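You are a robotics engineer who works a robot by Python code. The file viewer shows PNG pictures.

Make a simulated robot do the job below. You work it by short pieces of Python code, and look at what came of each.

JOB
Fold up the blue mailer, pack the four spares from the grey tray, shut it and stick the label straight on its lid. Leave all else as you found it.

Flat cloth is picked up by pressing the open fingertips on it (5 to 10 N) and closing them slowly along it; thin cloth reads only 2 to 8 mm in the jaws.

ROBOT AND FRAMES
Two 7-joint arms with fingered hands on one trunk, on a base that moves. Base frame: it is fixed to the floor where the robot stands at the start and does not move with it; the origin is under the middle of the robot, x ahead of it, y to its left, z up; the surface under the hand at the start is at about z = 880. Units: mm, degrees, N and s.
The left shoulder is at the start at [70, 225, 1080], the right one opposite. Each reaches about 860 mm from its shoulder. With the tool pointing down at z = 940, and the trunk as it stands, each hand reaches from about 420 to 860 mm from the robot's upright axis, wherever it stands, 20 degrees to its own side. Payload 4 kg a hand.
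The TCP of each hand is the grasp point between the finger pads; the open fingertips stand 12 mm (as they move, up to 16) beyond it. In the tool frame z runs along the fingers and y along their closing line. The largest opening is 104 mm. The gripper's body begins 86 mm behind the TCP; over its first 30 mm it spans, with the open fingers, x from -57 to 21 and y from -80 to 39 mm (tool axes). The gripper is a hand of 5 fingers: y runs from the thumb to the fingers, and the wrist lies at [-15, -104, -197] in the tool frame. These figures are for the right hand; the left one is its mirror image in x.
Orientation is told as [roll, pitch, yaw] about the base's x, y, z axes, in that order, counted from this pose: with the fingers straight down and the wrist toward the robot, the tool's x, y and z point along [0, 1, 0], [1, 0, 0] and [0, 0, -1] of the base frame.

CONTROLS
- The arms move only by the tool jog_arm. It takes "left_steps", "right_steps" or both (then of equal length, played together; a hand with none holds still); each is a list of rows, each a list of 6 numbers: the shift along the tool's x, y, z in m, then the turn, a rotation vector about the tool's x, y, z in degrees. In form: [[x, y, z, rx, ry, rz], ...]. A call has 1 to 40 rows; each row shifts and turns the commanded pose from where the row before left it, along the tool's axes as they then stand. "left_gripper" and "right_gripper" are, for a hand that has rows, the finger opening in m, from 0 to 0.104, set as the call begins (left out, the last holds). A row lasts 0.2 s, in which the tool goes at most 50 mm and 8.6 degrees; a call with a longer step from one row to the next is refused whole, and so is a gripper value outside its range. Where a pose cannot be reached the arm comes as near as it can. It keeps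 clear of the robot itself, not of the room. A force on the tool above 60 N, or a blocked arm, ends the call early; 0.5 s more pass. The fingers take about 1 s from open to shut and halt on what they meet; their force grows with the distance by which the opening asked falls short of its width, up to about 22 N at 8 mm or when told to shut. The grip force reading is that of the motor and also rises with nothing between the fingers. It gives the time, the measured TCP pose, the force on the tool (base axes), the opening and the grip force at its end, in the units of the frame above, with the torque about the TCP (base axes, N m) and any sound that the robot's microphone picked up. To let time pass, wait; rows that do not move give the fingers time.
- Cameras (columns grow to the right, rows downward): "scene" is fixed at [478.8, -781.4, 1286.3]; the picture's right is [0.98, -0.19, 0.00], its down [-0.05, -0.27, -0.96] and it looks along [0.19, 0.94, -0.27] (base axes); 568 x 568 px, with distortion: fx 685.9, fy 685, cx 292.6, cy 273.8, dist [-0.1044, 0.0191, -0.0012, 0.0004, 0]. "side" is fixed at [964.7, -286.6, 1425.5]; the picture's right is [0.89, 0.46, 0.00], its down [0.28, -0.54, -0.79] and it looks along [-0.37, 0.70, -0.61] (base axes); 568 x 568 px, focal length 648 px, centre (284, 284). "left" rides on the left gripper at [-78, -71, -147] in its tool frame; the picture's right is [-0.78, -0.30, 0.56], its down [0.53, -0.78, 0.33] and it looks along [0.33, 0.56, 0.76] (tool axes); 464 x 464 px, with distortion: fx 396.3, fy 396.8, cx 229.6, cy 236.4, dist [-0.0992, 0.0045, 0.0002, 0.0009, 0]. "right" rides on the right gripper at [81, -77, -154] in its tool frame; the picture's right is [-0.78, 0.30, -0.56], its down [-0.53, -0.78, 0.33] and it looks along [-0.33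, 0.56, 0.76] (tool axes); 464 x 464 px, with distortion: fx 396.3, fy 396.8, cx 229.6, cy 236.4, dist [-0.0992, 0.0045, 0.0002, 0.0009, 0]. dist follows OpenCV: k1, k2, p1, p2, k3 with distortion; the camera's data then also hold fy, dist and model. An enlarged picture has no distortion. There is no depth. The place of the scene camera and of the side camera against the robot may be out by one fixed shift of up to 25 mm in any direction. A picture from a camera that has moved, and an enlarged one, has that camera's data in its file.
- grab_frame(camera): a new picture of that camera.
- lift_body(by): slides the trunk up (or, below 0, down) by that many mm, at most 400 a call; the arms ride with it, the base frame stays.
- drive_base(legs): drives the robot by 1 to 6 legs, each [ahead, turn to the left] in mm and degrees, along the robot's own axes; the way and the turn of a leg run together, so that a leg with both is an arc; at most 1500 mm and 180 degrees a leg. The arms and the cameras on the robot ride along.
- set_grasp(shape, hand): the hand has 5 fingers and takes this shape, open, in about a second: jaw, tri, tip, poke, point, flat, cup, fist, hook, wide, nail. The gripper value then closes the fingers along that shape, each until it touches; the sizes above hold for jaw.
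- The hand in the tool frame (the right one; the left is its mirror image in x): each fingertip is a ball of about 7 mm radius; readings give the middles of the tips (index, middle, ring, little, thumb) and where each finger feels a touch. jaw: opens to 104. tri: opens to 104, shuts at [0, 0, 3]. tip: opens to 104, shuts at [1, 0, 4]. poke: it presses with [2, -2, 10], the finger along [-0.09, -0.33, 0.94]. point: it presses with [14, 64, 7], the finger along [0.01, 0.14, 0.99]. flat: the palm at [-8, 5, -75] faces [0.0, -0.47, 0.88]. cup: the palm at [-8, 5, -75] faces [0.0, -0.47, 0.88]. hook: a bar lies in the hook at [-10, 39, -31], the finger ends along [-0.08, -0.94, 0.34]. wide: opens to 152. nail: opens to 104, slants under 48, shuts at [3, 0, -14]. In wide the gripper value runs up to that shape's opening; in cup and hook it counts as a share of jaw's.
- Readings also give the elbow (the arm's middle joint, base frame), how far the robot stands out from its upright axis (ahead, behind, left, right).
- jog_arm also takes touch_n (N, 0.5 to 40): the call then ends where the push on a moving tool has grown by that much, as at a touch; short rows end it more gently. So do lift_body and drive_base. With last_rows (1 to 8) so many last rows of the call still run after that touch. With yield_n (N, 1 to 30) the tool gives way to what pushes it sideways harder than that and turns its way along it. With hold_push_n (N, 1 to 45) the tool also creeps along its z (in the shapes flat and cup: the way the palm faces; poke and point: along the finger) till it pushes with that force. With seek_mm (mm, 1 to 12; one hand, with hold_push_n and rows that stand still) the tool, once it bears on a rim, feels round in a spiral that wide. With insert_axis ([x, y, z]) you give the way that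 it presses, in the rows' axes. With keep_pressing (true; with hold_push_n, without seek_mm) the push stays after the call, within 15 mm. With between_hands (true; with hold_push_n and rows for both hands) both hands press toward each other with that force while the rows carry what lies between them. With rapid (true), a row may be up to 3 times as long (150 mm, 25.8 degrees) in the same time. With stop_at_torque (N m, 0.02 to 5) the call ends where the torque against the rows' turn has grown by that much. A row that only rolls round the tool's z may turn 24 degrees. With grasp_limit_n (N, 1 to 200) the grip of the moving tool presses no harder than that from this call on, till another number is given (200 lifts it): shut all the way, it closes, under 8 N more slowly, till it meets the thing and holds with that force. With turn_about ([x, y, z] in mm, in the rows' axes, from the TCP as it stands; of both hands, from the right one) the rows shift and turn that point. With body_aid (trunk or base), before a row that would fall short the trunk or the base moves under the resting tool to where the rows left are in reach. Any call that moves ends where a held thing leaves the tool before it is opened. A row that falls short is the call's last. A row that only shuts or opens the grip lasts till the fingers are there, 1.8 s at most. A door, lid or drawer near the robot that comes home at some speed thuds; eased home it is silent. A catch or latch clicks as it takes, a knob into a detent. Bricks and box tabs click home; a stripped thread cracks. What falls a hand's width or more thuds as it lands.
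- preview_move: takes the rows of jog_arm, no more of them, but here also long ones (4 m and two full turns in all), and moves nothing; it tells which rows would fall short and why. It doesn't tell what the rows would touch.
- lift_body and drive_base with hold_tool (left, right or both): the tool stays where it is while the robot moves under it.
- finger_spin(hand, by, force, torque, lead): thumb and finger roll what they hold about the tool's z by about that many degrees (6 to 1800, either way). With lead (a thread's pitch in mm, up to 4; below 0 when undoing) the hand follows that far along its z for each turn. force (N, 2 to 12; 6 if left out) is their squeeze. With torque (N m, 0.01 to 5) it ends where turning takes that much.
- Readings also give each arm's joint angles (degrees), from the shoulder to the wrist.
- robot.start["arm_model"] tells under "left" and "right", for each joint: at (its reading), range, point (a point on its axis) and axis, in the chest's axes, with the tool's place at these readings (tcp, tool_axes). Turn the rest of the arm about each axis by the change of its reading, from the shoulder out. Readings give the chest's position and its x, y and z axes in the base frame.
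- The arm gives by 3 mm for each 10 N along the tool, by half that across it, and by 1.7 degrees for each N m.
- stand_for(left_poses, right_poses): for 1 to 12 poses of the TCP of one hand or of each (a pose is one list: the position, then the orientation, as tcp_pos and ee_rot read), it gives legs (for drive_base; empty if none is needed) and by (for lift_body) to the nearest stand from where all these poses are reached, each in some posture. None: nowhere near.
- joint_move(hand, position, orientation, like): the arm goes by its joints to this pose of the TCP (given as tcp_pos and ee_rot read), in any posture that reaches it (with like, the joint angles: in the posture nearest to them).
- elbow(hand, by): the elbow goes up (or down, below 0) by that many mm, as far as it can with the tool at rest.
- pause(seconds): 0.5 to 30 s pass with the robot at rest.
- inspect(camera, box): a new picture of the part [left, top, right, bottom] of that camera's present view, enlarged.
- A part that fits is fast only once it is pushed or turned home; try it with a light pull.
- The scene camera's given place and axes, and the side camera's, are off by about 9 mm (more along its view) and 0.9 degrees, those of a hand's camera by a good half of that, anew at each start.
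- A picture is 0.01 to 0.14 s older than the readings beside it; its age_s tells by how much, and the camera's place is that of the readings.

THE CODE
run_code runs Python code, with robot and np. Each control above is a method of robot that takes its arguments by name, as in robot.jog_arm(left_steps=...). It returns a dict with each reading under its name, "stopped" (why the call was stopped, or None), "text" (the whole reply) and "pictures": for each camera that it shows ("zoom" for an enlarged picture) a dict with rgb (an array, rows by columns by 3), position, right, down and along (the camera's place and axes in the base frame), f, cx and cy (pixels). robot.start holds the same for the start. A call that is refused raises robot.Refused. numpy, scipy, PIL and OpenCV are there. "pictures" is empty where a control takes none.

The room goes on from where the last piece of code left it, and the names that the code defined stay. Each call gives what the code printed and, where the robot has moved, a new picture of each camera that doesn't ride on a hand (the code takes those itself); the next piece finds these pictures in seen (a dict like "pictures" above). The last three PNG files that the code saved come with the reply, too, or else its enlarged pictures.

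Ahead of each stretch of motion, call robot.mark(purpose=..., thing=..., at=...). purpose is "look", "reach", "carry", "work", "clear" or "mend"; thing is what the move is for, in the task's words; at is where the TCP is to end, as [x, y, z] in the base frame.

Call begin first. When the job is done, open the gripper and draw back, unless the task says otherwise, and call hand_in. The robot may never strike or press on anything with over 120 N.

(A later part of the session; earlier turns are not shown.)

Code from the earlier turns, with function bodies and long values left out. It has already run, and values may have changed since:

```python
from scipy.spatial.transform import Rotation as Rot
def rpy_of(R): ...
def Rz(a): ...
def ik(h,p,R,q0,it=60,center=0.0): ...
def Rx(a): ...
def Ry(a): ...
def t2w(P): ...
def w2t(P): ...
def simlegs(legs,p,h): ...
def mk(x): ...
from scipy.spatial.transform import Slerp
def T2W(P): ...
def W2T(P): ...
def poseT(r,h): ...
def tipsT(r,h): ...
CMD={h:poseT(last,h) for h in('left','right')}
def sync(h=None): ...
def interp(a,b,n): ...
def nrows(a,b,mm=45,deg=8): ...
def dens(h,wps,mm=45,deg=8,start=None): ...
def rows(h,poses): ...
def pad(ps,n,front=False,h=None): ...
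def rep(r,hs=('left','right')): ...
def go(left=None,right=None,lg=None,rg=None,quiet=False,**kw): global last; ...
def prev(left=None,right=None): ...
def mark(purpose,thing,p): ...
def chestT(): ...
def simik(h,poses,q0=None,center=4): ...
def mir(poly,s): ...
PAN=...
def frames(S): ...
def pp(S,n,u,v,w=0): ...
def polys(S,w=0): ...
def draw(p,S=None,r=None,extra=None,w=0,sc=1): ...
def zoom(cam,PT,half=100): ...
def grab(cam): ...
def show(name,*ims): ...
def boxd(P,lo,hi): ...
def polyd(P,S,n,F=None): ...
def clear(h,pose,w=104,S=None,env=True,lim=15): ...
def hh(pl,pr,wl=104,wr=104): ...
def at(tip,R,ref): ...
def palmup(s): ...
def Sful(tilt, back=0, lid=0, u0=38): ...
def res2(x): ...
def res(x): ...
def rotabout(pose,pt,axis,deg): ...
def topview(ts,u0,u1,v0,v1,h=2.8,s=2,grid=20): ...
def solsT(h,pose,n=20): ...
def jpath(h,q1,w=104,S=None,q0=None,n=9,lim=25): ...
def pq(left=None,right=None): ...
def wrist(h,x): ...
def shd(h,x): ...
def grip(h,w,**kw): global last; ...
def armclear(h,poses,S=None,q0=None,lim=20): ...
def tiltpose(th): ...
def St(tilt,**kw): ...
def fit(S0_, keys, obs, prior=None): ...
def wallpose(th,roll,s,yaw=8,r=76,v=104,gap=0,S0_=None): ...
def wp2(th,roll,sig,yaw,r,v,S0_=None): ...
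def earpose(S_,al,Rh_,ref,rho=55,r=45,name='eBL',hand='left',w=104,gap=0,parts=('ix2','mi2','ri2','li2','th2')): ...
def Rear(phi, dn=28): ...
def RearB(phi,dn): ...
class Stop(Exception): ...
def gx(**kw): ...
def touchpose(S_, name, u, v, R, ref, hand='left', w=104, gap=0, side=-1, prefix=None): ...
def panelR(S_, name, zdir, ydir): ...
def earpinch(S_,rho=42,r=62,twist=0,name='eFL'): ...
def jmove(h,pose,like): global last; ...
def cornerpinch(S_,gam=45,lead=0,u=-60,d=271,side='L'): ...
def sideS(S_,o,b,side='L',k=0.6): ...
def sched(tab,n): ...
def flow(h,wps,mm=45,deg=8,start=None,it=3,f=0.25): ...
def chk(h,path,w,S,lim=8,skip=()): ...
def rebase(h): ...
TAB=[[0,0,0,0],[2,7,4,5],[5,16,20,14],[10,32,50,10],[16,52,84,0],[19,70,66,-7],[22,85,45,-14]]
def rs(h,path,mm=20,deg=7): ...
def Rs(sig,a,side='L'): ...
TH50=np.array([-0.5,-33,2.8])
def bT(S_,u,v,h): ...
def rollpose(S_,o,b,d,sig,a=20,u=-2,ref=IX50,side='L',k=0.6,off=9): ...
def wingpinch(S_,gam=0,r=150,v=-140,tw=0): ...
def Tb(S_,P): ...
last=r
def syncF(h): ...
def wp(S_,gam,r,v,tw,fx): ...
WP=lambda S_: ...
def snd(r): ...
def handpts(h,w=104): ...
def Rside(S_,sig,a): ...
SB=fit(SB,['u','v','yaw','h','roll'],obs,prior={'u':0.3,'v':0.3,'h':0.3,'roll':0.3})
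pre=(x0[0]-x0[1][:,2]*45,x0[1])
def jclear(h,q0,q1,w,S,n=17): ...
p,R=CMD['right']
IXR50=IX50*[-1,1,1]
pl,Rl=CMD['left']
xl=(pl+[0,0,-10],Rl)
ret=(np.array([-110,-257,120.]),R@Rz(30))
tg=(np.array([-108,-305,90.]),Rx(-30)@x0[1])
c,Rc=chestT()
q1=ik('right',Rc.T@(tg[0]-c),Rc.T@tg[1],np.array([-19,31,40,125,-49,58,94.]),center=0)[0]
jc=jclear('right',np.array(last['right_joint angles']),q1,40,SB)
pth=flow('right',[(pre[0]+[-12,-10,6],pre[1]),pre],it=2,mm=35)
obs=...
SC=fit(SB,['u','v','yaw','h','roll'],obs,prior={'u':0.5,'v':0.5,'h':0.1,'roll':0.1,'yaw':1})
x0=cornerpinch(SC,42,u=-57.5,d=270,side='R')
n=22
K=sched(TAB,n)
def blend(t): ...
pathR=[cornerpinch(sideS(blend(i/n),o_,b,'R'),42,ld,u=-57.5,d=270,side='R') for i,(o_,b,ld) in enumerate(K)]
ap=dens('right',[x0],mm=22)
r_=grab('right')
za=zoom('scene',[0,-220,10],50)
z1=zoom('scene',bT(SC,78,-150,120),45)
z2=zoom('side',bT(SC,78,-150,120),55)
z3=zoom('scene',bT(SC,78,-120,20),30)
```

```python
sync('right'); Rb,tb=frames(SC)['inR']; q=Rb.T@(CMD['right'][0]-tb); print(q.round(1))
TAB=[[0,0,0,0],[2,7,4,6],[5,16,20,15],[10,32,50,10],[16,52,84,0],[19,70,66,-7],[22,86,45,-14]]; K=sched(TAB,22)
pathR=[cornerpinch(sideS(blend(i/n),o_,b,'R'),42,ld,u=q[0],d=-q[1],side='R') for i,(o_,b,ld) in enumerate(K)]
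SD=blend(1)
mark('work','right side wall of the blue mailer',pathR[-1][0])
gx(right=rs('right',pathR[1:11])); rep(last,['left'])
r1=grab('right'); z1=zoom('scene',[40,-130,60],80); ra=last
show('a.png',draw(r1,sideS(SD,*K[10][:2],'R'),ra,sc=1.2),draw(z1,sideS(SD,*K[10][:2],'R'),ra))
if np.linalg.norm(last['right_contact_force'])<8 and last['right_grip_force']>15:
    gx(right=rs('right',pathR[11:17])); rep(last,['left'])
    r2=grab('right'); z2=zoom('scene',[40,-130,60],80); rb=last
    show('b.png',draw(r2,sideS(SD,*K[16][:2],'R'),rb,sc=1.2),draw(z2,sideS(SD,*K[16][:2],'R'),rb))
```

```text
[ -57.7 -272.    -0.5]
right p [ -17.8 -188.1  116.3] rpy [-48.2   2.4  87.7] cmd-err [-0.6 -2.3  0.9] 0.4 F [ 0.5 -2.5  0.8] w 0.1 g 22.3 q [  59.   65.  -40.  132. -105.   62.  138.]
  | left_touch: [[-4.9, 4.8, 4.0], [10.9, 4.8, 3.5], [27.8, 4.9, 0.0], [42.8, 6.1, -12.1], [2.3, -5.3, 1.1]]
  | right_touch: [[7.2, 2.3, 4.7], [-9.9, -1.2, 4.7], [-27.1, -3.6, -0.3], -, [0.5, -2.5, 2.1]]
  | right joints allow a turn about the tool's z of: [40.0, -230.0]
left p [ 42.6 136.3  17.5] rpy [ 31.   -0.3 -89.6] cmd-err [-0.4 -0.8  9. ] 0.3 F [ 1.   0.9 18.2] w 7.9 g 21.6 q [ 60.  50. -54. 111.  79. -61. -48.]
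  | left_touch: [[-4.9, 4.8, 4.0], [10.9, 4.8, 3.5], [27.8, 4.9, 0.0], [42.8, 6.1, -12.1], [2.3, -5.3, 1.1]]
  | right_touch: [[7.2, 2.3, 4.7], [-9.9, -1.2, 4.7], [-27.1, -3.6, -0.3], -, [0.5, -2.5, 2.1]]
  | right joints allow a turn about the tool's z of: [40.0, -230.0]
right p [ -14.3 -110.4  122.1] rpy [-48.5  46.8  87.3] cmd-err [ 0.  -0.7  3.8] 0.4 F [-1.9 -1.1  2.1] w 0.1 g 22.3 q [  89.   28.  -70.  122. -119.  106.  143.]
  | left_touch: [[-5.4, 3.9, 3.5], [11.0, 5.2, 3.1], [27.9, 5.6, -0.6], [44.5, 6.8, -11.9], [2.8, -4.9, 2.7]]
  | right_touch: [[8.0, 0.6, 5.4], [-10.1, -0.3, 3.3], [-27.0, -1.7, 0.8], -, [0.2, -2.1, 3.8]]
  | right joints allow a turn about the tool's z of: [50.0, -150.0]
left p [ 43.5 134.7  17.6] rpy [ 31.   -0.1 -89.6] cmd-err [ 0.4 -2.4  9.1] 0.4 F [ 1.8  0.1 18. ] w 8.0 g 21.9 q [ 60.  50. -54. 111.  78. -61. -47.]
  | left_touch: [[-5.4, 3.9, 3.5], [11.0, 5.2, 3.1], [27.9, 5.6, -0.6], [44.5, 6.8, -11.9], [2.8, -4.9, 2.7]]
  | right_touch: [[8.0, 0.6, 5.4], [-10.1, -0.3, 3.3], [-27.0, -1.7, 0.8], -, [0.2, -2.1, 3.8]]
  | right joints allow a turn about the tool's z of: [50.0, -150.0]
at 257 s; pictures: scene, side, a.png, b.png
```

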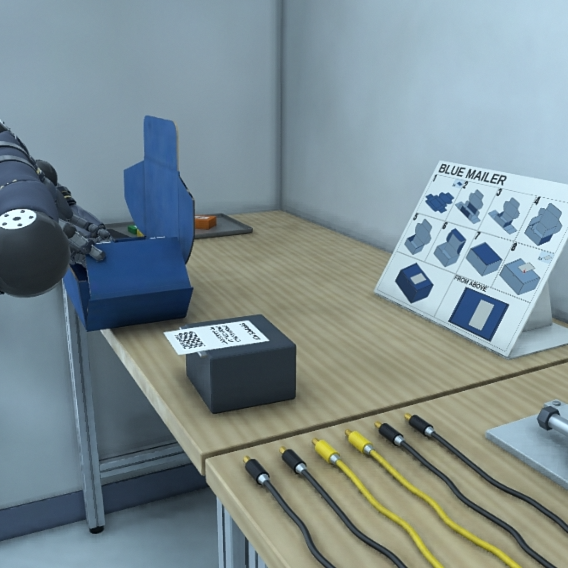

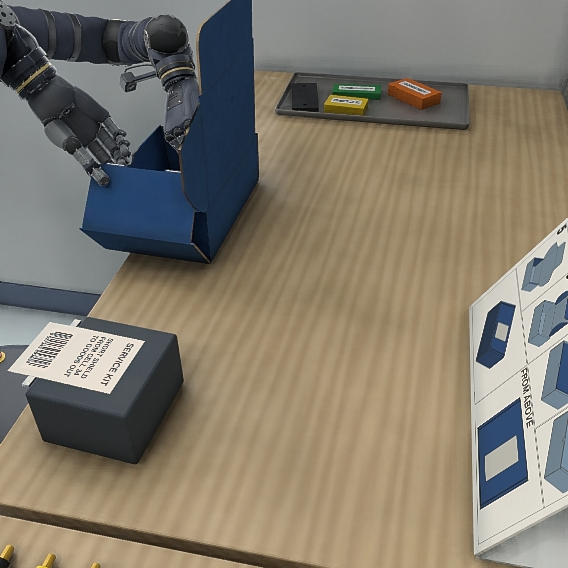

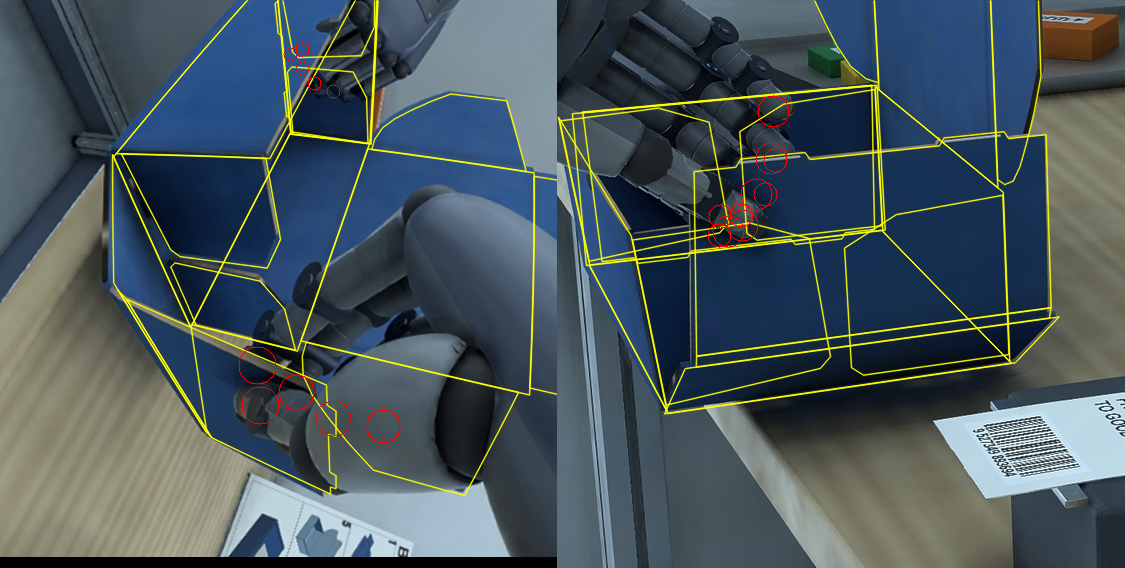

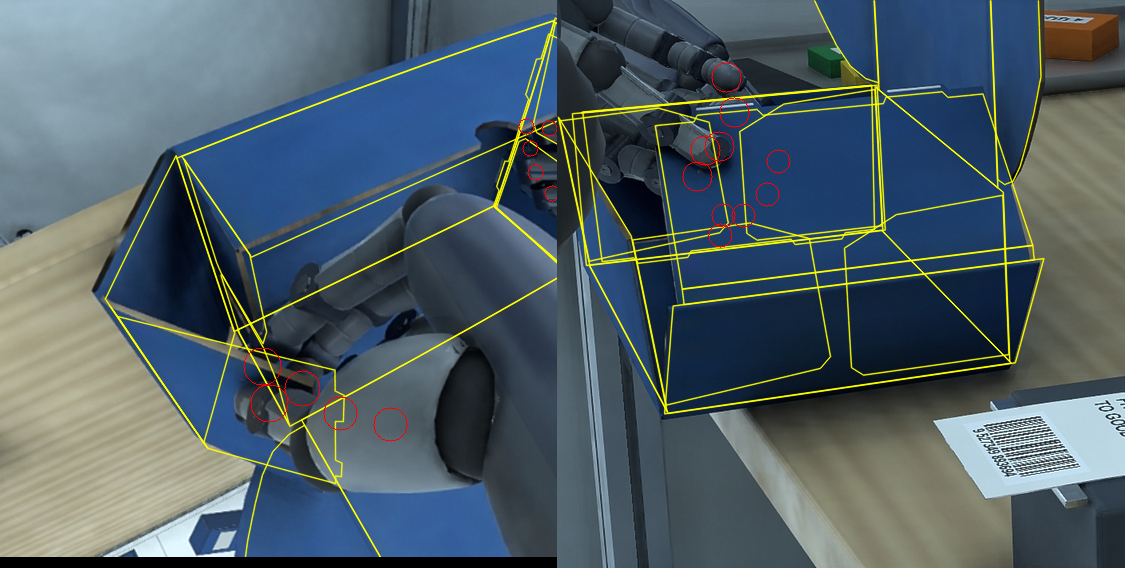

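```python
SD=dict(SC,roll=-0.2,h=0.4)
tail=[cornerpinch(sideS(SD,o_,b,'R'),42,ld,u=q[0],d=-q[1],side='R') for o_,b,ld in K[17:]]
back=[cornerpinch(sideS(SD,o_,45,'R'),42,-14,u=q[0]-1,d=-q[1],side='R') for o_ in np.linspace(86,50,7)[1:]]
pre2=at(bT(SD,-4,-230,132),Rz(SD['yaw'])@Rs(38,20,'R'),IXR50); xb=back[-1]
up=(xb[0]+[-6,-2,48],Slerp([0,1],Rot.from_matrix([xb[1],pre2[1]]))(0.25).as_matrix())
up2=at(bT(SD,-20,-222,178),Rz(SD['yaw'])@Rs(35,25,'R'),IXR50)
tr=[xb]+flow('right',[up,up2,pre2],start=xb,it=2,mm=35)
chk('right',tr[1:],50,sideS(SD,36,37,'R'),lim=6); print(clear('right',pre2,50,None,lim=60),armclear('right',tr,None,lim=60))
a1=rs('right',tail); a2=flow('right',back,18,7,start=tail[-1],it=0)
print(pq(right=a1+a2+tr))
gx(right=a1); r1=grab('right'); z1=zoom('scene',[40,-110,60],80); ra=last
if np.linalg.norm(last['right_contact_force'])<12:
    gx(right=a2)
    mark('reach','right inner wall of the blue mailer',pre2[0])
    gx(right=tr,rg=50); rep(last,['left'])
Sx=sideS(SD,36,37,'R')
r_=grab('right'); z2=zoom('scene',[40,-130,60],80); z3=zoom('side',[40,-130,60],110)
show('a.png',draw(r1,sideS(SD,86,45,'R'),ra,sc=1.2),draw(z1,sideS(SD,86,45,'R'),ra))
show('b.png',draw(r_,Sx,last,sc=1.2),draw(z2,Sx,last),draw(z3,Sx,last))
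```

```text
{'disp': (39, 'th1'), 'label': (49, 'th1')} {}
every row is in reach
right p [-11.8 -69.  139.4] rpy [-48.3  27.4  87.8] cmd-err [ 1.  -0.5  2.9] 0.4 F [-1.4 -1.2  3. ] w 0.1 g 21.9 q [  87.   30.  -64.  123. -117.   94.  150.]
  | left_touch: [[-4.7, 3.7, 3.7], [10.7, 4.9, 2.8], [27.6, 5.0, -0.3], [44.5, 5.4, -12.1], [4.1, -4.6, 1.9]]
  | right_touch: [[6.6, 0.1, 3.5], [-12.2, 0.2, 4.1], [-27.0, 2.8, 0.3], -, [0.0, -2.6, 3.6]]
  | right joints allow a turn about the tool's z of: [40.0, -340.0]
right p [ -18.3 -153.9  135.5] rpy [-48.   -8.6  88. ] cmd-err [-1.3  0.5  2.7] 0.2 F [-2.2 -2.1  2.4] w 0.1 g 22.3 q [  59.   64.  -41.  132. -105.   52.  145.]
  | left_touch: [[-4.7, 4.2, 4.1], [10.9, 5.2, 3.1], [27.5, 5.1, 0.1], [43.3, 6.0, -12.0], [2.9, -5.3, 2.3]]
  | right_touch: [[2.7, -0.2, 2.8], [-9.5, 2.7, 4.7], [-28.1, 3.1, -0.3], -, [-0.8, -3.0, 2.7]]
  | right joints allow a turn about the tool's z of: [40.0, -240.0]
right p [  30.2 -244.4  118.2] rpy [ -0.1 -38.4  67.9] cmd-err [-0.  -0.6  2.6] 0.4 F [-0.1 -0.1 -0.7] w 49.8 g 0.0 q [ 45.  62. -28.  95. -51.  60. 126.]
  | left_touch: [[-4.9, 3.3, 4.4], [11.3, 4.8, 3.1], [28.2, 4.9, -0.2], [43.1, 4.6, -11.8], [1.2, -5.1, 1.7]]
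  | right joints allow a turn about the tool's z of: [30.0, -310.0]
left p [ 43.3 136.6  17.9] rpy [ 31.   -0.8 -89.7] cmd-err [ 0.3 -0.5  9.4] 0.5 F [ 1.7  0.8 18. ] w 7.8 g 21.9 q [ 60.  50. -53. 111.  79. -60. -48.]
  | left_touch: [[-4.9, 3.3, 4.4], [11.3, 4.8, 3.1], [28.2, 4.9, -0.2], [43.1, 4.6, -11.8], [1.2, -5.1, 1.7]]
  | right joints allow a turn about the tool's z of: [30.0, -310.0]
at 264 s; pictures: scene, side, a.png, b.png
```

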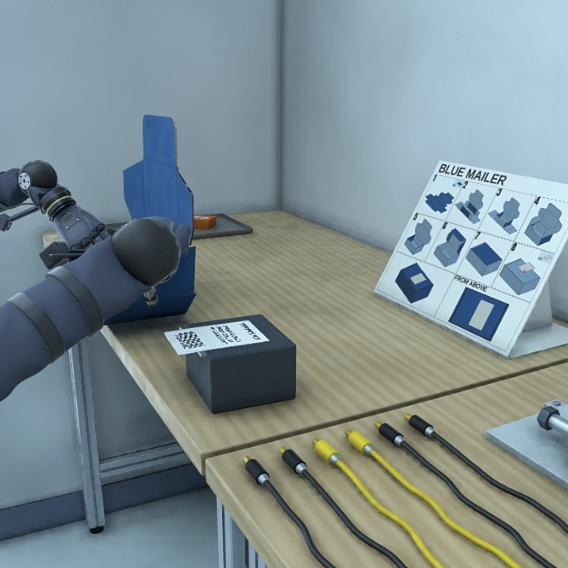

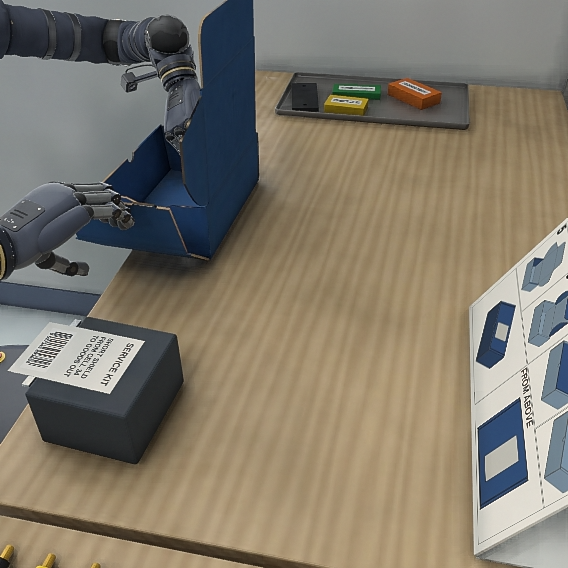

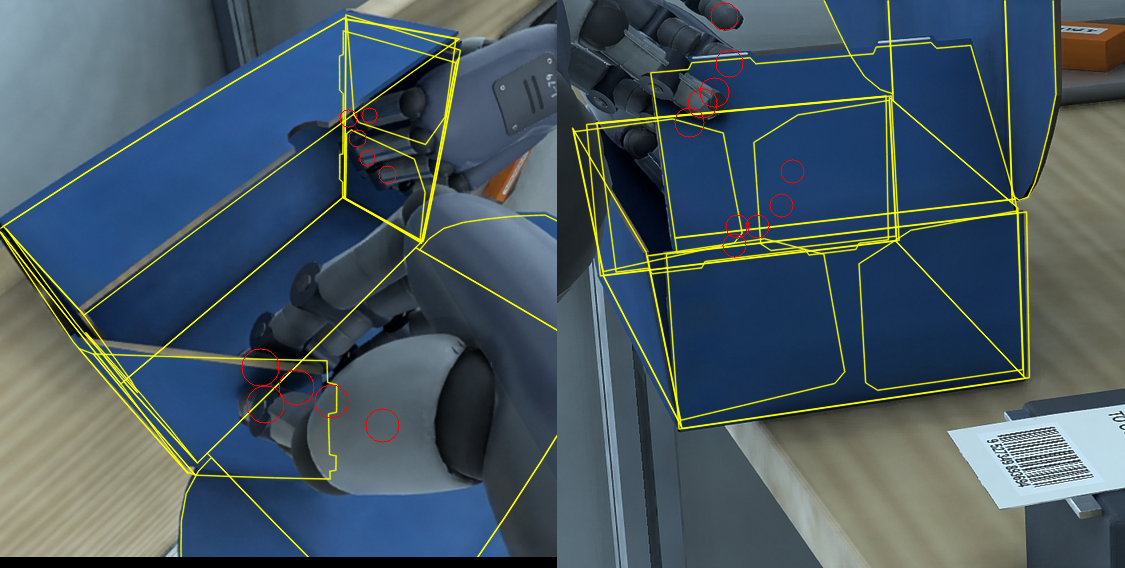

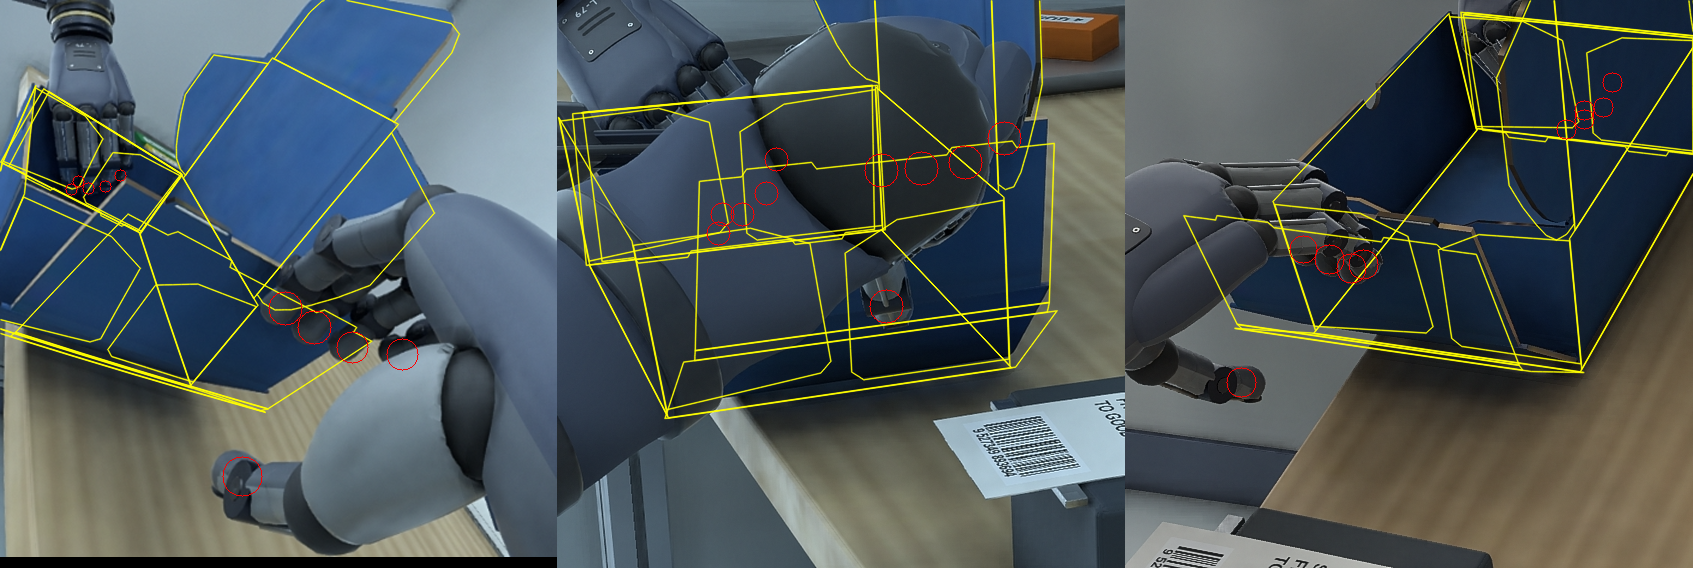

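```python
obs=[(r_,'inR',-72.5,-292.2,127/1.2,181/1.2),(r_,'outR',79.9,-204.5,267/1.2,391/1.2),(z3,'inR',72.5,-292.2,1473-1125,229),(z3,'outR',79.9,-204.5,1532-1125,353),(z3,'outR',79.9,-121.9,1578-1125,361),(z2,'inR',72.5,-292.2,1045-557,119),(z3,'outR',-79.9,-204.5,1233-1125,297),(z2,'outR',-79.9,-121.9,668-557,408)]
SE=fit(sideS(SD,42,42,'R'),['u','v','yaw','roll','h','outR','rimR','inR'],obs,prior={'rimR':0.3,'inR':0.3,'u':0.5,'v':0.5,'yaw':1,'h':0.3})
show('a.png',draw(r_,SE,last,sc=1.2),draw(z2,SE,last),draw(z3,SE,last))
THR50=TH50*[-1,1,1]
def RR(S_,sig,a,pit): return Rz(S_['yaw'])@Ry(-pit)@Rs(sig,a,'R')
SF=dict(SE,roll=0,h=0)
o0,b0=SE['outR'],SE['rimR']+SE['inR']
T3=[[0,o0,b0,54,38,18,4,1.0],[4,66,48,52,35,16,6,0.6],[8,86,58,49,31,13,8,0.2],[11,90,75,46,27,10,10,0],[13,90,90,43,24,8,12,0]]
K3=sched(T3,13); st2=[]
for o_,b,d,sg,a,pit,f in K3:
    Sx=sideS(dict(SE,roll=SE['roll']*f,h=SE['h']*f),o_,b,'R',0.7); st2.append(at(pp(Sx,'inR',8,-(210.9+d),-9),RR(SE,sg,a,pit),IXR50))
    if round(o_+b)%2==0 or d<44: print(round(o_),round(b),Tb(SE,st2[-1][0]+st2[-1][1]@THR50).round(),{k:v for k,v in clear('right',st2[-1],50,Sx,lim=10).items() if k!='inR'})
fin=[at(bT(SF,u_,-131.8,h_),RR(SF,sg,a,pit),THR50) for u_,h_,sg,a,pit in ((9,58,14,6,14),(12,46,5,4,16),(14,32,0,3,17))]
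for x,ab in zip(fin,(203,221,235)): print(Tb(SF,x[0]+x[1]@IXR50).round(),clear('right',x,50,sideS(SF,90,ab-90,'R',0.55),lim=12),hh(poseT(last,'left'),x,10,50))
sync('right'); pR=flow('right',st2+fin,mm=14,deg=5,it=1); print(len(pR),pq(right=pR),armclear('right',pR,None))
```

```text
{'u': 48.9, 'v': 16.4, 'yaw': -3.1, 'roll': -2.0, 'h': 0.2, 'outR': 39.2, 'rimR': 19.4, 'inR': 11.7} res 3.8
39 31 [  -0. -263.   75.] {}
54 40 [   1. -226.   94.] {}
66 48 [   2. -192.  100.] {}
83 55 [   4. -152.   96.] {}
86 58 [   5. -145.   93.] {}
88 63 [   6. -140.   89.] {'outR': (7, 'th2'), 'rimR': (7, 'th2')}
89 68 [   7. -135.   84.] {'outR': (4, 'th2'), 'rimR': (4, 'th2')}
90 82 [   9. -133.   76.] {'eBR': (6, 'th2'), 'outR': (2, 'th2'), 'rimR': (5, 'th2')}
90 90 [  10. -133.   71.] {'eBR': (5, 'th2'), 'outR': (2, 'th2'), 'rimR': (8, 'th2')}
[  7. -68.  72.] {'eBR': (4, 'th2'), 'outR': (1, 'th2'), 'rimR': (9, 'th1'), 'inR': (-4, 'ix2')} (132, 'mi0', 'ix2')
[ 10. -67.  50.] {'eFR': (12, 'th1'), 'eBR': (4, 'th2'), 'outR': (1, 'th2'), 'rimR': (5, 'th1'), 'inR': (-4, 'ix2')} (121, 'mi0', 'mi0')
[ 13. -67.  30.] {'eFR': (7, 'th0'), 'eBR': (3, 'th2'), 'outR': (0, 'th0'), 'rimR': (0, 'th0'), 'inR': (0, 'ix2')} (113, 'mi0', 'mi0')
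19 every row is in reach {}
at 264 s; pictures: scene, side, a.png
```

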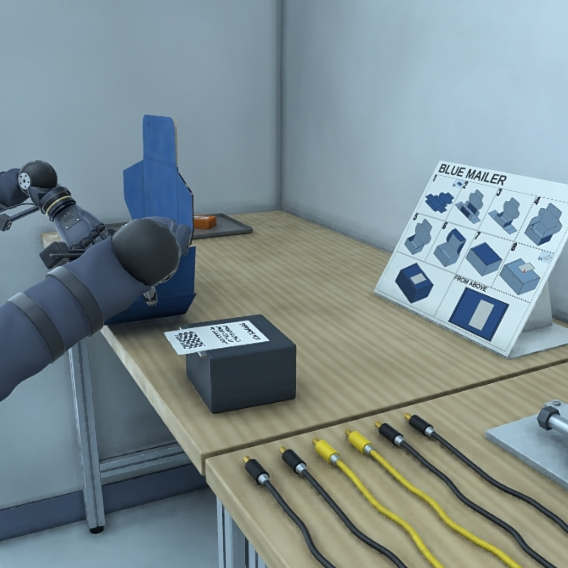

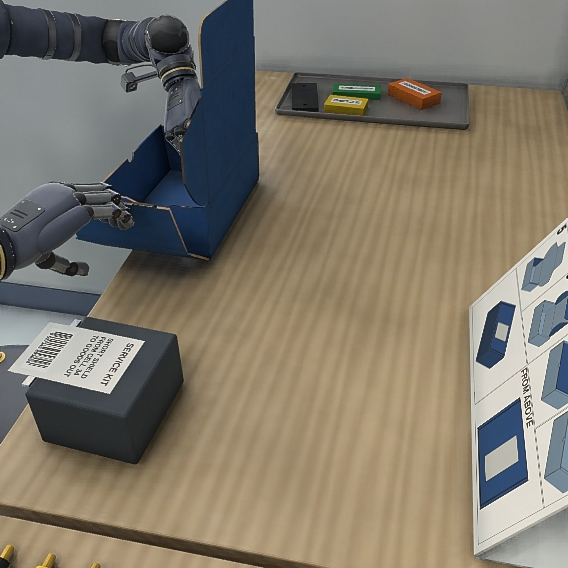

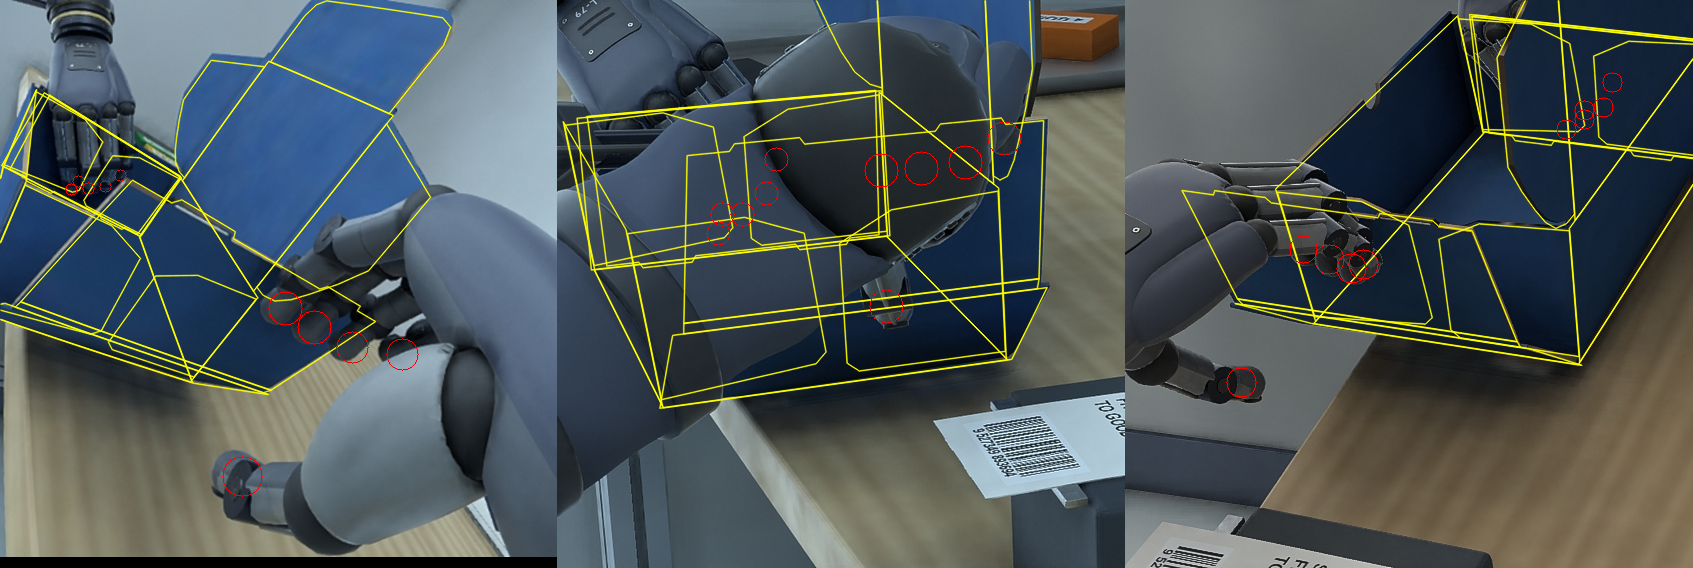

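```python
import inspect as _i
print(len(st2),len(fin),len(pR))
for nm,P in(('st2',st2),('fin',fin),('pR',pR)):
    print(nm)
    for x in P:
        th=x[0]+x[1]@np.array(TH50 if 0 else [0,-33,3]); ix=x[0]+x[1]@np.array(IXR50)
        print(' ',Tb(SF,x[0]).round(1),rpy_of(x[1]).round(1),'th',Tb(SF,x[0]+x[1]@np.array(THR50)).round(0),'ix',Tb(SF,ix).round(0))
print(THR50,IXR50,CMD)
print(PAN)
a=zoom('side',[50,-60,60],130); b=zoom('scene',[50,-60,60],130); c=grab('right')
show('a.png',draw(a),draw(b)); show('b.png',draw(c,SE,last,sc=2))
```

```text
14 3 19
st2
  [   6.3 -240.2   98.1] [ -4.9 -39.1  71.9] th [  -0. -263.   75.] ix [   8. -212.  115.]
  [   6.5 -221.2  109.5] [ -5.5 -38.6  72.7] th [   0. -244.   87.] ix [   8. -193.  126.]
  [   6.8 -202.2  116.9] [ -6.1 -37.9  73.4] th [   1. -226.   94.] ix [   8. -174.  133.]
  [   7.1 -184.2  121. ] [ -6.6 -37.2  74.2] th [   2. -208.   99.] ix [   8. -155.  136.]
  [   7.5 -167.8  122.3] [ -7.2 -36.4  75.1] th [   2. -192.  100.] ix [   8. -139.  137.]
  [   7.8 -152.5  121.8] [ -7.7 -35.6  75.9] th [   3. -177.  100.] ix [   8. -123.  136.]
  [   8.2 -138.3  119.7] [ -8.2 -34.6  76.8] th [   4. -163.   99.] ix [   8. -109.  134.]
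  [   8.6 -126.6  116.5] [ -8.7 -33.6  77.8] th [   4. -152.   96.] ix [  8. -97. 130.]
  [   9.  -118.8  112.8] [ -9.2 -32.5  78.7] th [   5. -145.   93.] ix [  8. -89. 126.]
  [   9.5 -113.1  108.4] [ -9.8 -31.2  79.8] th [   6. -140.   89.] ix [  8. -83. 121.]
  [  10.  -108.3  103.1] [-10.5 -29.8  80.9] th [   7. -135.   84.] ix [  8. -78. 115.]
  [  10.5 -105.7   98. ] [-11.2 -28.3  82.1] th [   8. -133.   80.] ix [  8. -75. 109.]
  [  11.  -104.8   92.9] [-12.1 -26.7  83.2] th [   9. -133.   76.] ix [  8. -74. 103.]
  [  11.5 -104.6   87.3] [-13.1 -25.1  84.3] th [  10. -133.   71.] ix [  8. -73.  96.]
fin
  [  10.1 -100.7   69.3] [-14.4 -15.   84.5] th [   9. -132.   58.] ix [  7. -68.  72.]
  [ 13.1 -99.3  52.2] [-16.   -5.9  84.4] th [  12. -132.   46.] ix [ 10. -67.  50.]
  [ 15.3 -98.9  35.3] [-17.   -0.9  84. ] th [  14. -132.   32.] ix [ 13. -67.  30.]
pR
  [   0.3 -252.2  109.4] [ -2.2 -38.8  69.6] th [  -7. -275.   87.] ix [   3. -224.  126.]
  [   4.6 -241.9  102.3] [ -4.2 -39.   71.3] th [  -2. -265.   79.] ix [   7. -214.  119.]
  [   6.4 -229.7  104.4] [ -5.2 -38.8  72.3] th [   0. -253.   81.] ix [   8. -201.  121.]
  [   6.6 -217.7  110.7] [ -5.6 -38.5  72.8] th [   1. -241.   88.] ix [   8. -189.  127.]
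  [   6.8 -205.1  115.7] [ -6.  -38.   73.3] th [   1. -229.   93.] ix [   8. -176.  132.]
  [   7.  -192.   119.2] [ -6.4 -37.5  73.9] th [   1. -216.   97.] ix [   8. -163.  135.]
  [   7.2 -178.6  121.4] [ -6.8 -37.   74.5] th [   2. -203.   99.] ix [   8. -150.  137.]
  [   7.5 -165.1  122.2] [ -7.3 -36.3  75.2] th [   2. -189.  100.] ix [   8. -136.  137.]
  [   7.8 -151.6  121.5] [ -7.7 -35.5  76. ] th [   3. -176.  100.] ix [   8. -122.  136.]
  [   8.2 -138.2  119.5] [ -8.2 -34.6  76.8] th [   4. -163.   98.] ix [   8. -109.  134.]
  [   8.6 -125.1  115.7] [ -8.8 -33.4  78. ] th [   5. -151.   95.] ix [  8. -95. 129.]
  [   9.4 -113.7  108.7] [ -9.8 -31.3  79.7] th [   6. -140.   89.] ix [  8. -83. 121.]
  [  10.5 -105.9   97.9] [-11.2 -28.3  82.1] th [   8. -133.   80.] ix [  8. -75. 108.]
  [  11.2 -104.2   85.7] [-13.2 -24.1  84.2] th [  10. -133.   70.] ix [  8. -73.  94.]
  [  10.7 -102.3   76.9] [-13.9 -19.3  84.5] th [  10. -133.   63.] ix [  7. -70.  82.]
  [  10.7 -100.8   68.2] [-14.6 -14.5  84.5] th [  10. -132.   57.] ix [  7. -68.  71.]
  [ 11.8 -99.9  59.3] [-15.4  -9.7  84.5] th [  11. -132.   51.] ix [  9. -67.  59.]
  [ 13.6 -99.2  48.7] [-16.2  -4.9  84.3] th [  12. -132.   43.] ix [ 11. -67.  46.]
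  [ 15.3 -98.9  35.3] [-17.   -0.9  84. ] th [  14. -132.   32.] ix [ 13. -67.  30.]
[  0.5 -33.    2.8] [ 5.9 32.   4.2] {'left': (array([ 43. , 137.1,   8.5]), array([[ 0.9,  0. ,  0.5],
       [ 0. , -1. , -0. ],
       [ 0.5,  0. , -0.9]])), 'right': (array([  30.2, -244.4,  118.2]), array([[-0.9,  0.3,  0.2],
       [ 0.4,  0.7,  0.6],
       [-0. ,  0.6, -0.8]]))}
{'base': (None, None, None, [(-78.4665, -121.8875), (77.973, -121.8875), (77.973, 121.8875), (-78.4665, 121.8875)]), 'front': ('base', (-78.4665, 0.0), (0, 1), [(-78.4665, -119.4), (-78.4665, 119.4), (-160.881, 119.4), (-160.881, -119.4)]), 'back': ('base', (77.973, 0.0), (0, -1), [(77.973, -119.4), (160.3875, -119.4), (160.3875, 119.4), (77.973, 119.4)]), 'lid': ('back', (160.3875, 0.0), (0, -1), [(160.3875, -110.9425), (313.866, -110.9425), (313.866, 110.9425), (160.3875, 110.9425)]), 'flap': ('lid', (313.866, 0.0), (0, -1), [(313.866, -105.9675), (370.125, -105.9675), (383.943, -99.5), (389.865, -85.57), (389.865, 85.57), (383.943, 99.5), (370.125, 105.9675), (313.866, 105.9675)]), 'eFL': ('front', (0.0, 119.201), (1, 0), [(-81.4275, 119.4), (-81.4275, 188.055), (-85.869, 193.32850000000002), (-142.6215, 193.32850000000002), (-155.4525, 169.15), (-158.907, 119.4)]), 'eBL': ('back', (0.0, 119.201), (1, 0), [(81.4275, 119.4), (81.4275, 188.055), (85.869, 193.32850000000002), (142.6215, 193.32850000000002), (155.4525, 169.15), (158.907, 119.4)]), 'outL': ('base', (0.0, 121.8875), (1, 0), [(-79.947, 121.8875), (79.947, 121.8875), (79.947, 204.4725), (-79.947, 204.4725)]), 'rimL': ('outL', (0.0, 204.4725), (1, 0), [(-75.5055, 204.4725), (75.5055, 204.4725), (75.5055, 210.94), (-75.5055, 210.94)]), 'inL': ('rimL', (0.0, 210.94), (1, 0), [(-75.5055, 210.94), (75.5055, 210.94), (72.5445, 292.2315), (56.259, 292.2315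), (54.285, 295.515), (28.623, 295.515), (26.649, 292.2315), (-26.649, 292.2315), (-28.623, 295.515), (-54.285, 295.515), (-56.259, 292.2315), (-72.5445, 292.2315)]), 'wL': ('lid', (0.0, 110.9425), (1, 0), [(164.3355, 110.9425), (164.829, 122.385), (169.764, 136.315), (179.634, 148.255), (192.465, 159.2), (209.244, 172.135), (227.99699999999999, 184.3735), (281.295, 184.3735), (306.957, 110.9425)]), 'eFR': ('front', (0.0, -119.201), (-1, 0), [(-81.4275, -119.4), (-81.4275, -188.055), (-85.869, -193.32850000000002), (-142.6215, -193.32850000000002), (-155.4525, -169.15), (-158.907, -119.4)]), 'eBR': ('back', (0.0, -119.201), (-1, 0), [(81.4275, -119.4), (81.4275, -188.055), (85.869, -193.32850000000002), (142.6215, -193.32850000000002), (155.4525, -169.15), (158.907, -119.4)]), 'outR': ('base', (0.0, -121.8875), (-1, 0), [(-79.947, -121.8875), (79.947, -121.8875), (79.947, -204.4725), (-79.947, -204.4725)]), 'rimR': ('outR', (0.0, -204.4725), (-1, 0), [(-75.5055, -204.4725), (75.5055, -204.4725), (75.5055, -210.94), (-75.5055, -210.94)]), 'inR': ('rimR', (0.0, -210.94), (-1, 0), [(-75.5055, -210.94), (75.5055, -210.94), (72.5445, -292.2315), (56.259, -292.2315), (54.285, -295.515), (28.623, -295.515), (26.649, -292.2315), (-26.649, -292.2315), (-28.623, -295.515), (-54.285, -295.515), (-56.259, -292.2315), (-72.5445, -292.2315)]), 'wR': ('lid', (0.0, -110.9425), (-1, 0), [(164.3355, -110.9425), (164.829, -122.385), (169.764, -136.315), (179.634, -148.255), (192.465, -159.2), (209.244, -172.135), (227.99699999999999, -184.3735), (281.295, -184.3735), (306.957, -110.9425)])}
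at 264 s; pictures: a.png, b.png
```

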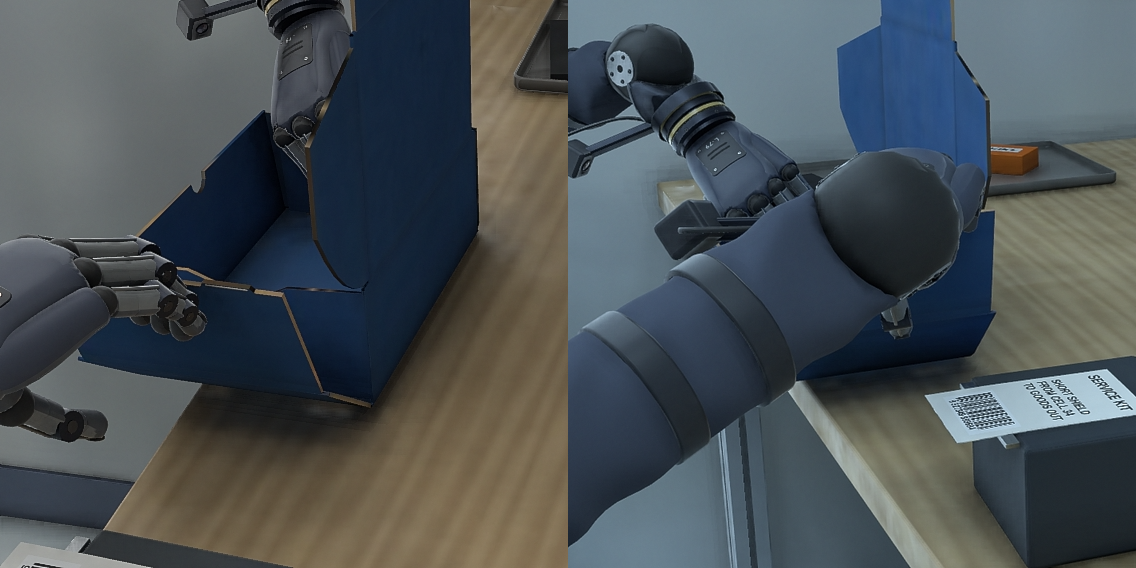

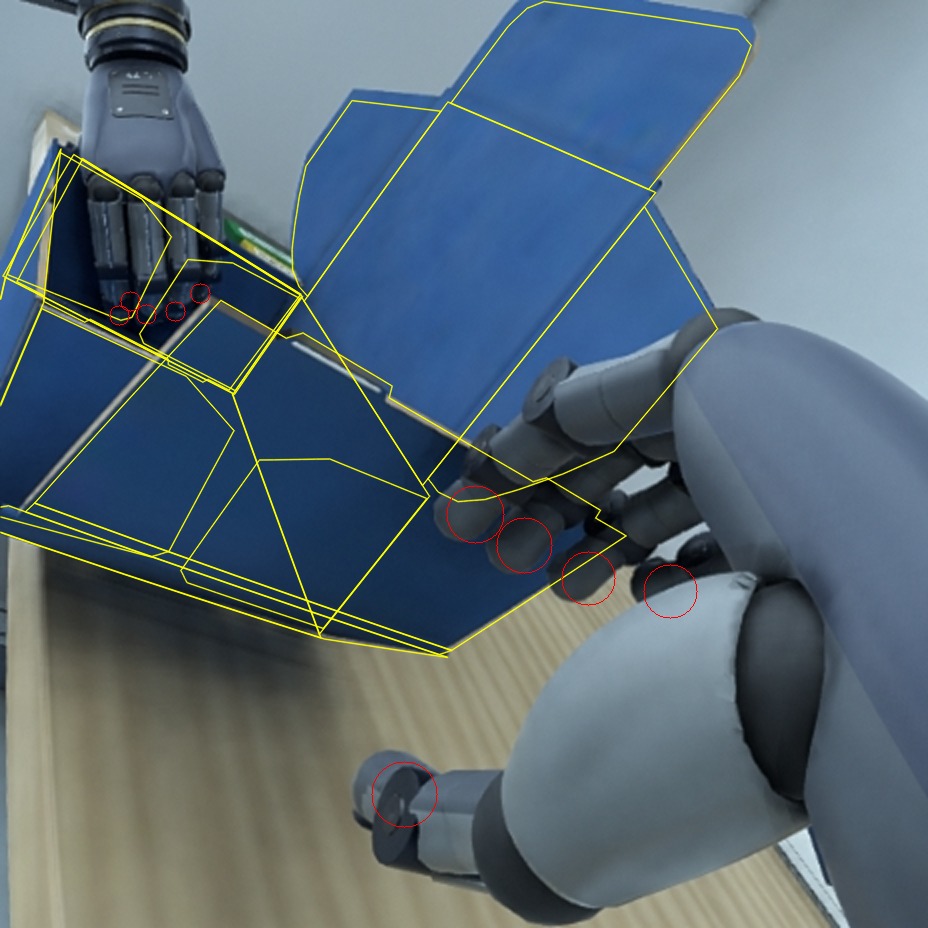

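```python
mark('work','right side wall of the mailer: stand it up and roll the inner wall over',pR[-1][0])
r=go(right=pR[:14]); rep(r,['left']); print(snd(r))
a=zoom('side',[50,-80,60],110); b=zoom('scene',[50,-80,60],110); c=grab('right'); d=grab('left')
SG=dict(SF); SG.update(outR=90,rimR=75,inR=40)
show('a.png',draw(a,None,last),draw(b)); show('b.png',draw(c,None,last,sc=1.5),draw(d,None,last,sc=1.5))
```

```text
right p [ 55.4 -89.   85.2] rpy [-13.1 -24.1  84.2] cmd-err [ 1.  -0.8 -0.5] 0.1 F [0.  0.1 2.4] w 50.6 g 0.1 q [ 64.  43. -49.  97. -77.  58. 135.]
  | left_touch: [[-5.3, 4.2, 3.6], [11.4, 5.3, 2.6], [27.4, 5.0, -0.3], [43.0, 6.4, -11.9], [3.7, -5.5, 1.9]]
  | right_touch: [[9.2, 35.9, 11.6], -, -, -, -]
  | right joints allow a turn about the tool's z of: [20.0, -320.0]
left p [ 42.6 136.4  17.4] rpy [ 31.1  -0.2 -89.6] cmd-err [-0.4 -0.7  8.9] 0.4 F [ 1.  -0.3 18.5] w 7.8 g 22.0 q [ 60.  50. -54. 111.  79. -61. -48.]
  | left_touch: [[-5.3, 4.2, 3.6], [11.4, 5.3, 2.6], [27.4, 5.0, -0.3], [43.0, 6.4, -11.9], [3.7, -5.5, 1.9]]
  | right_touch: [[9.2, 35.9, 11.6], -, -, -, -]
  | right joints allow a turn about the tool's z of: [20.0, -320.0]
[]
at 267 s; pictures: scene, side, a.png, b.png
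```

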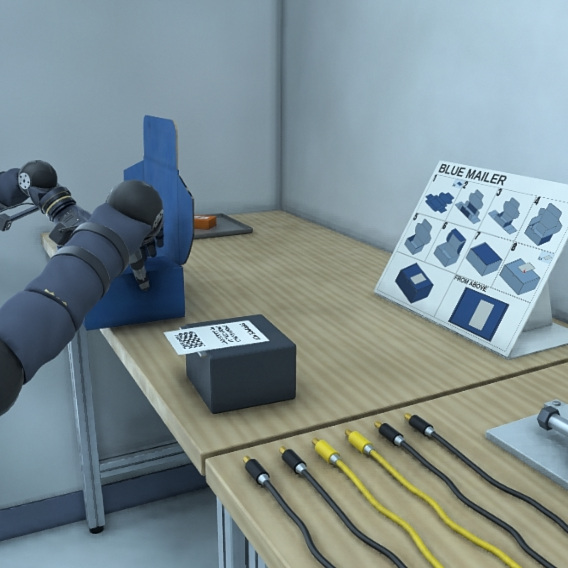

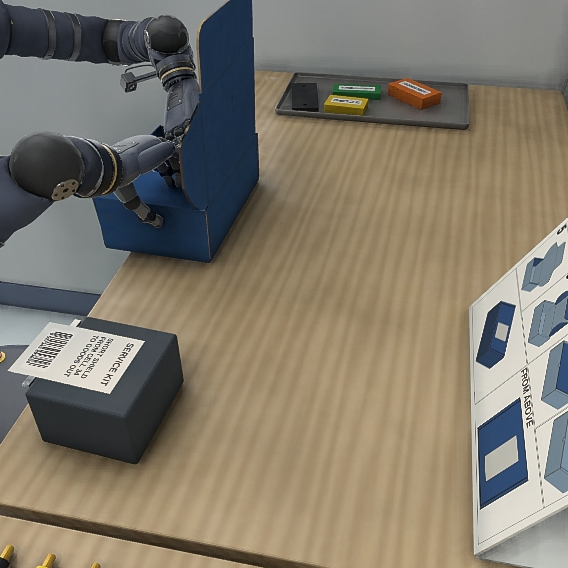

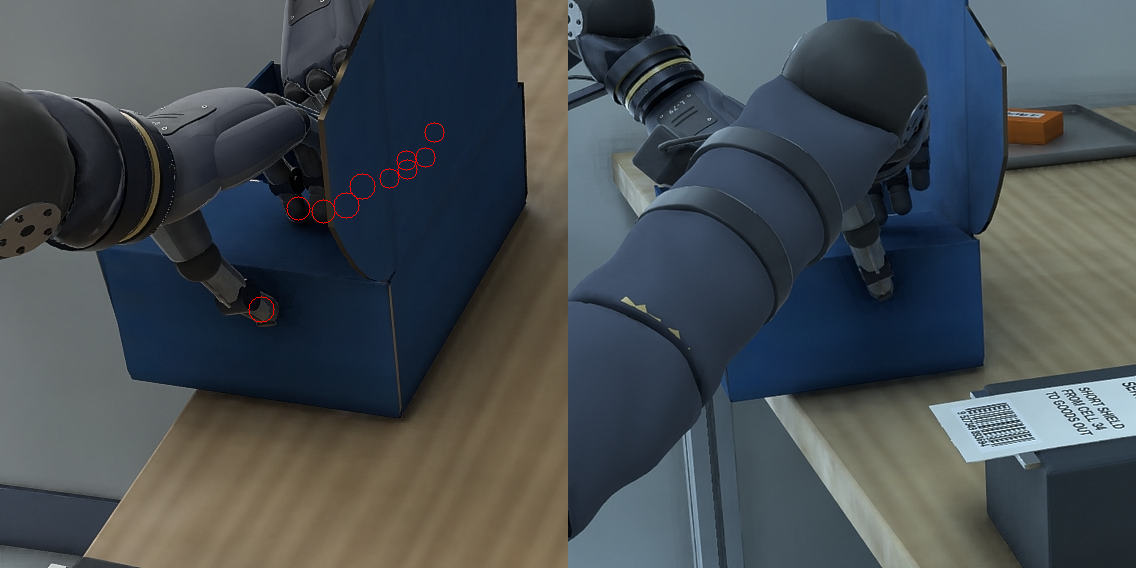

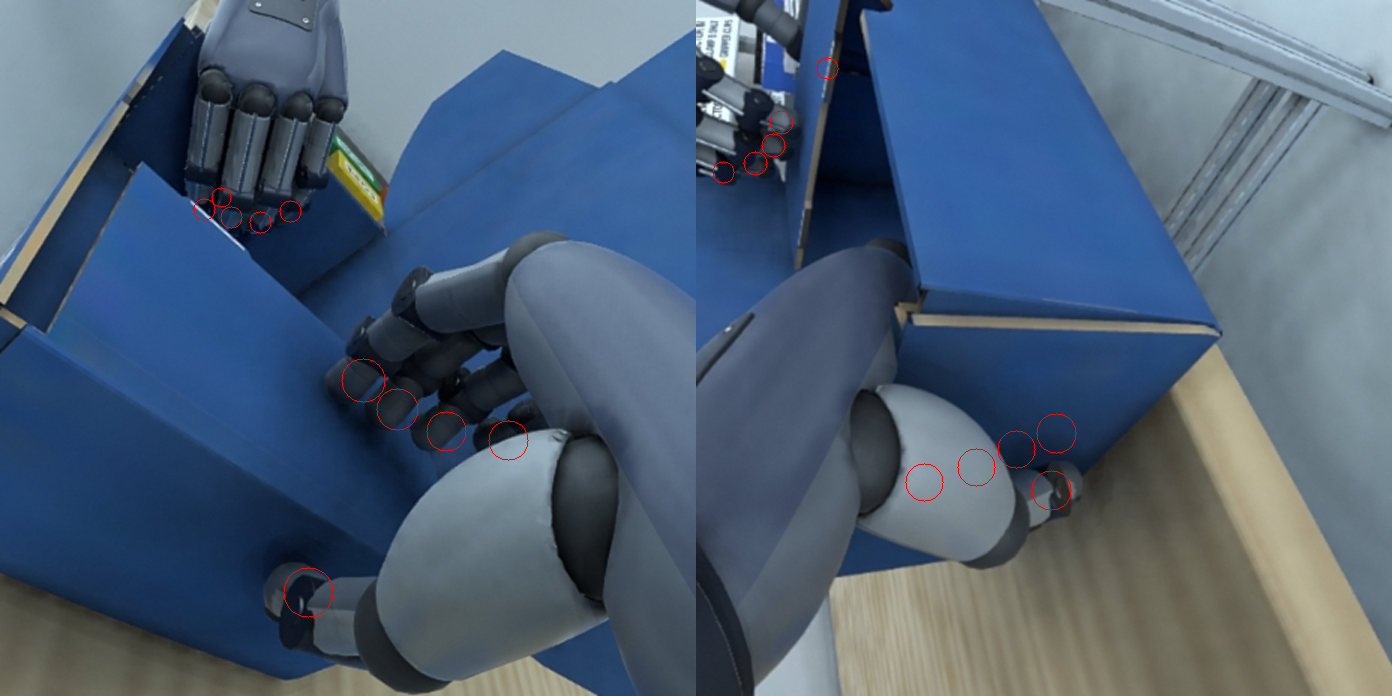

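```python
SG=dict(SF); SG.update(outR=90,rimR=60,inR=32,u=48.5,v=15,yaw=-2.7)
show('a.png',draw(a,SG,last,sc=1.5),draw(b,SG,sc=1.5)); show('b.png',draw(c,SG,last,sc=2),draw(d,SG,last,sc=2))
```

```text
at 267 s; pictures: a.png, b.png
```

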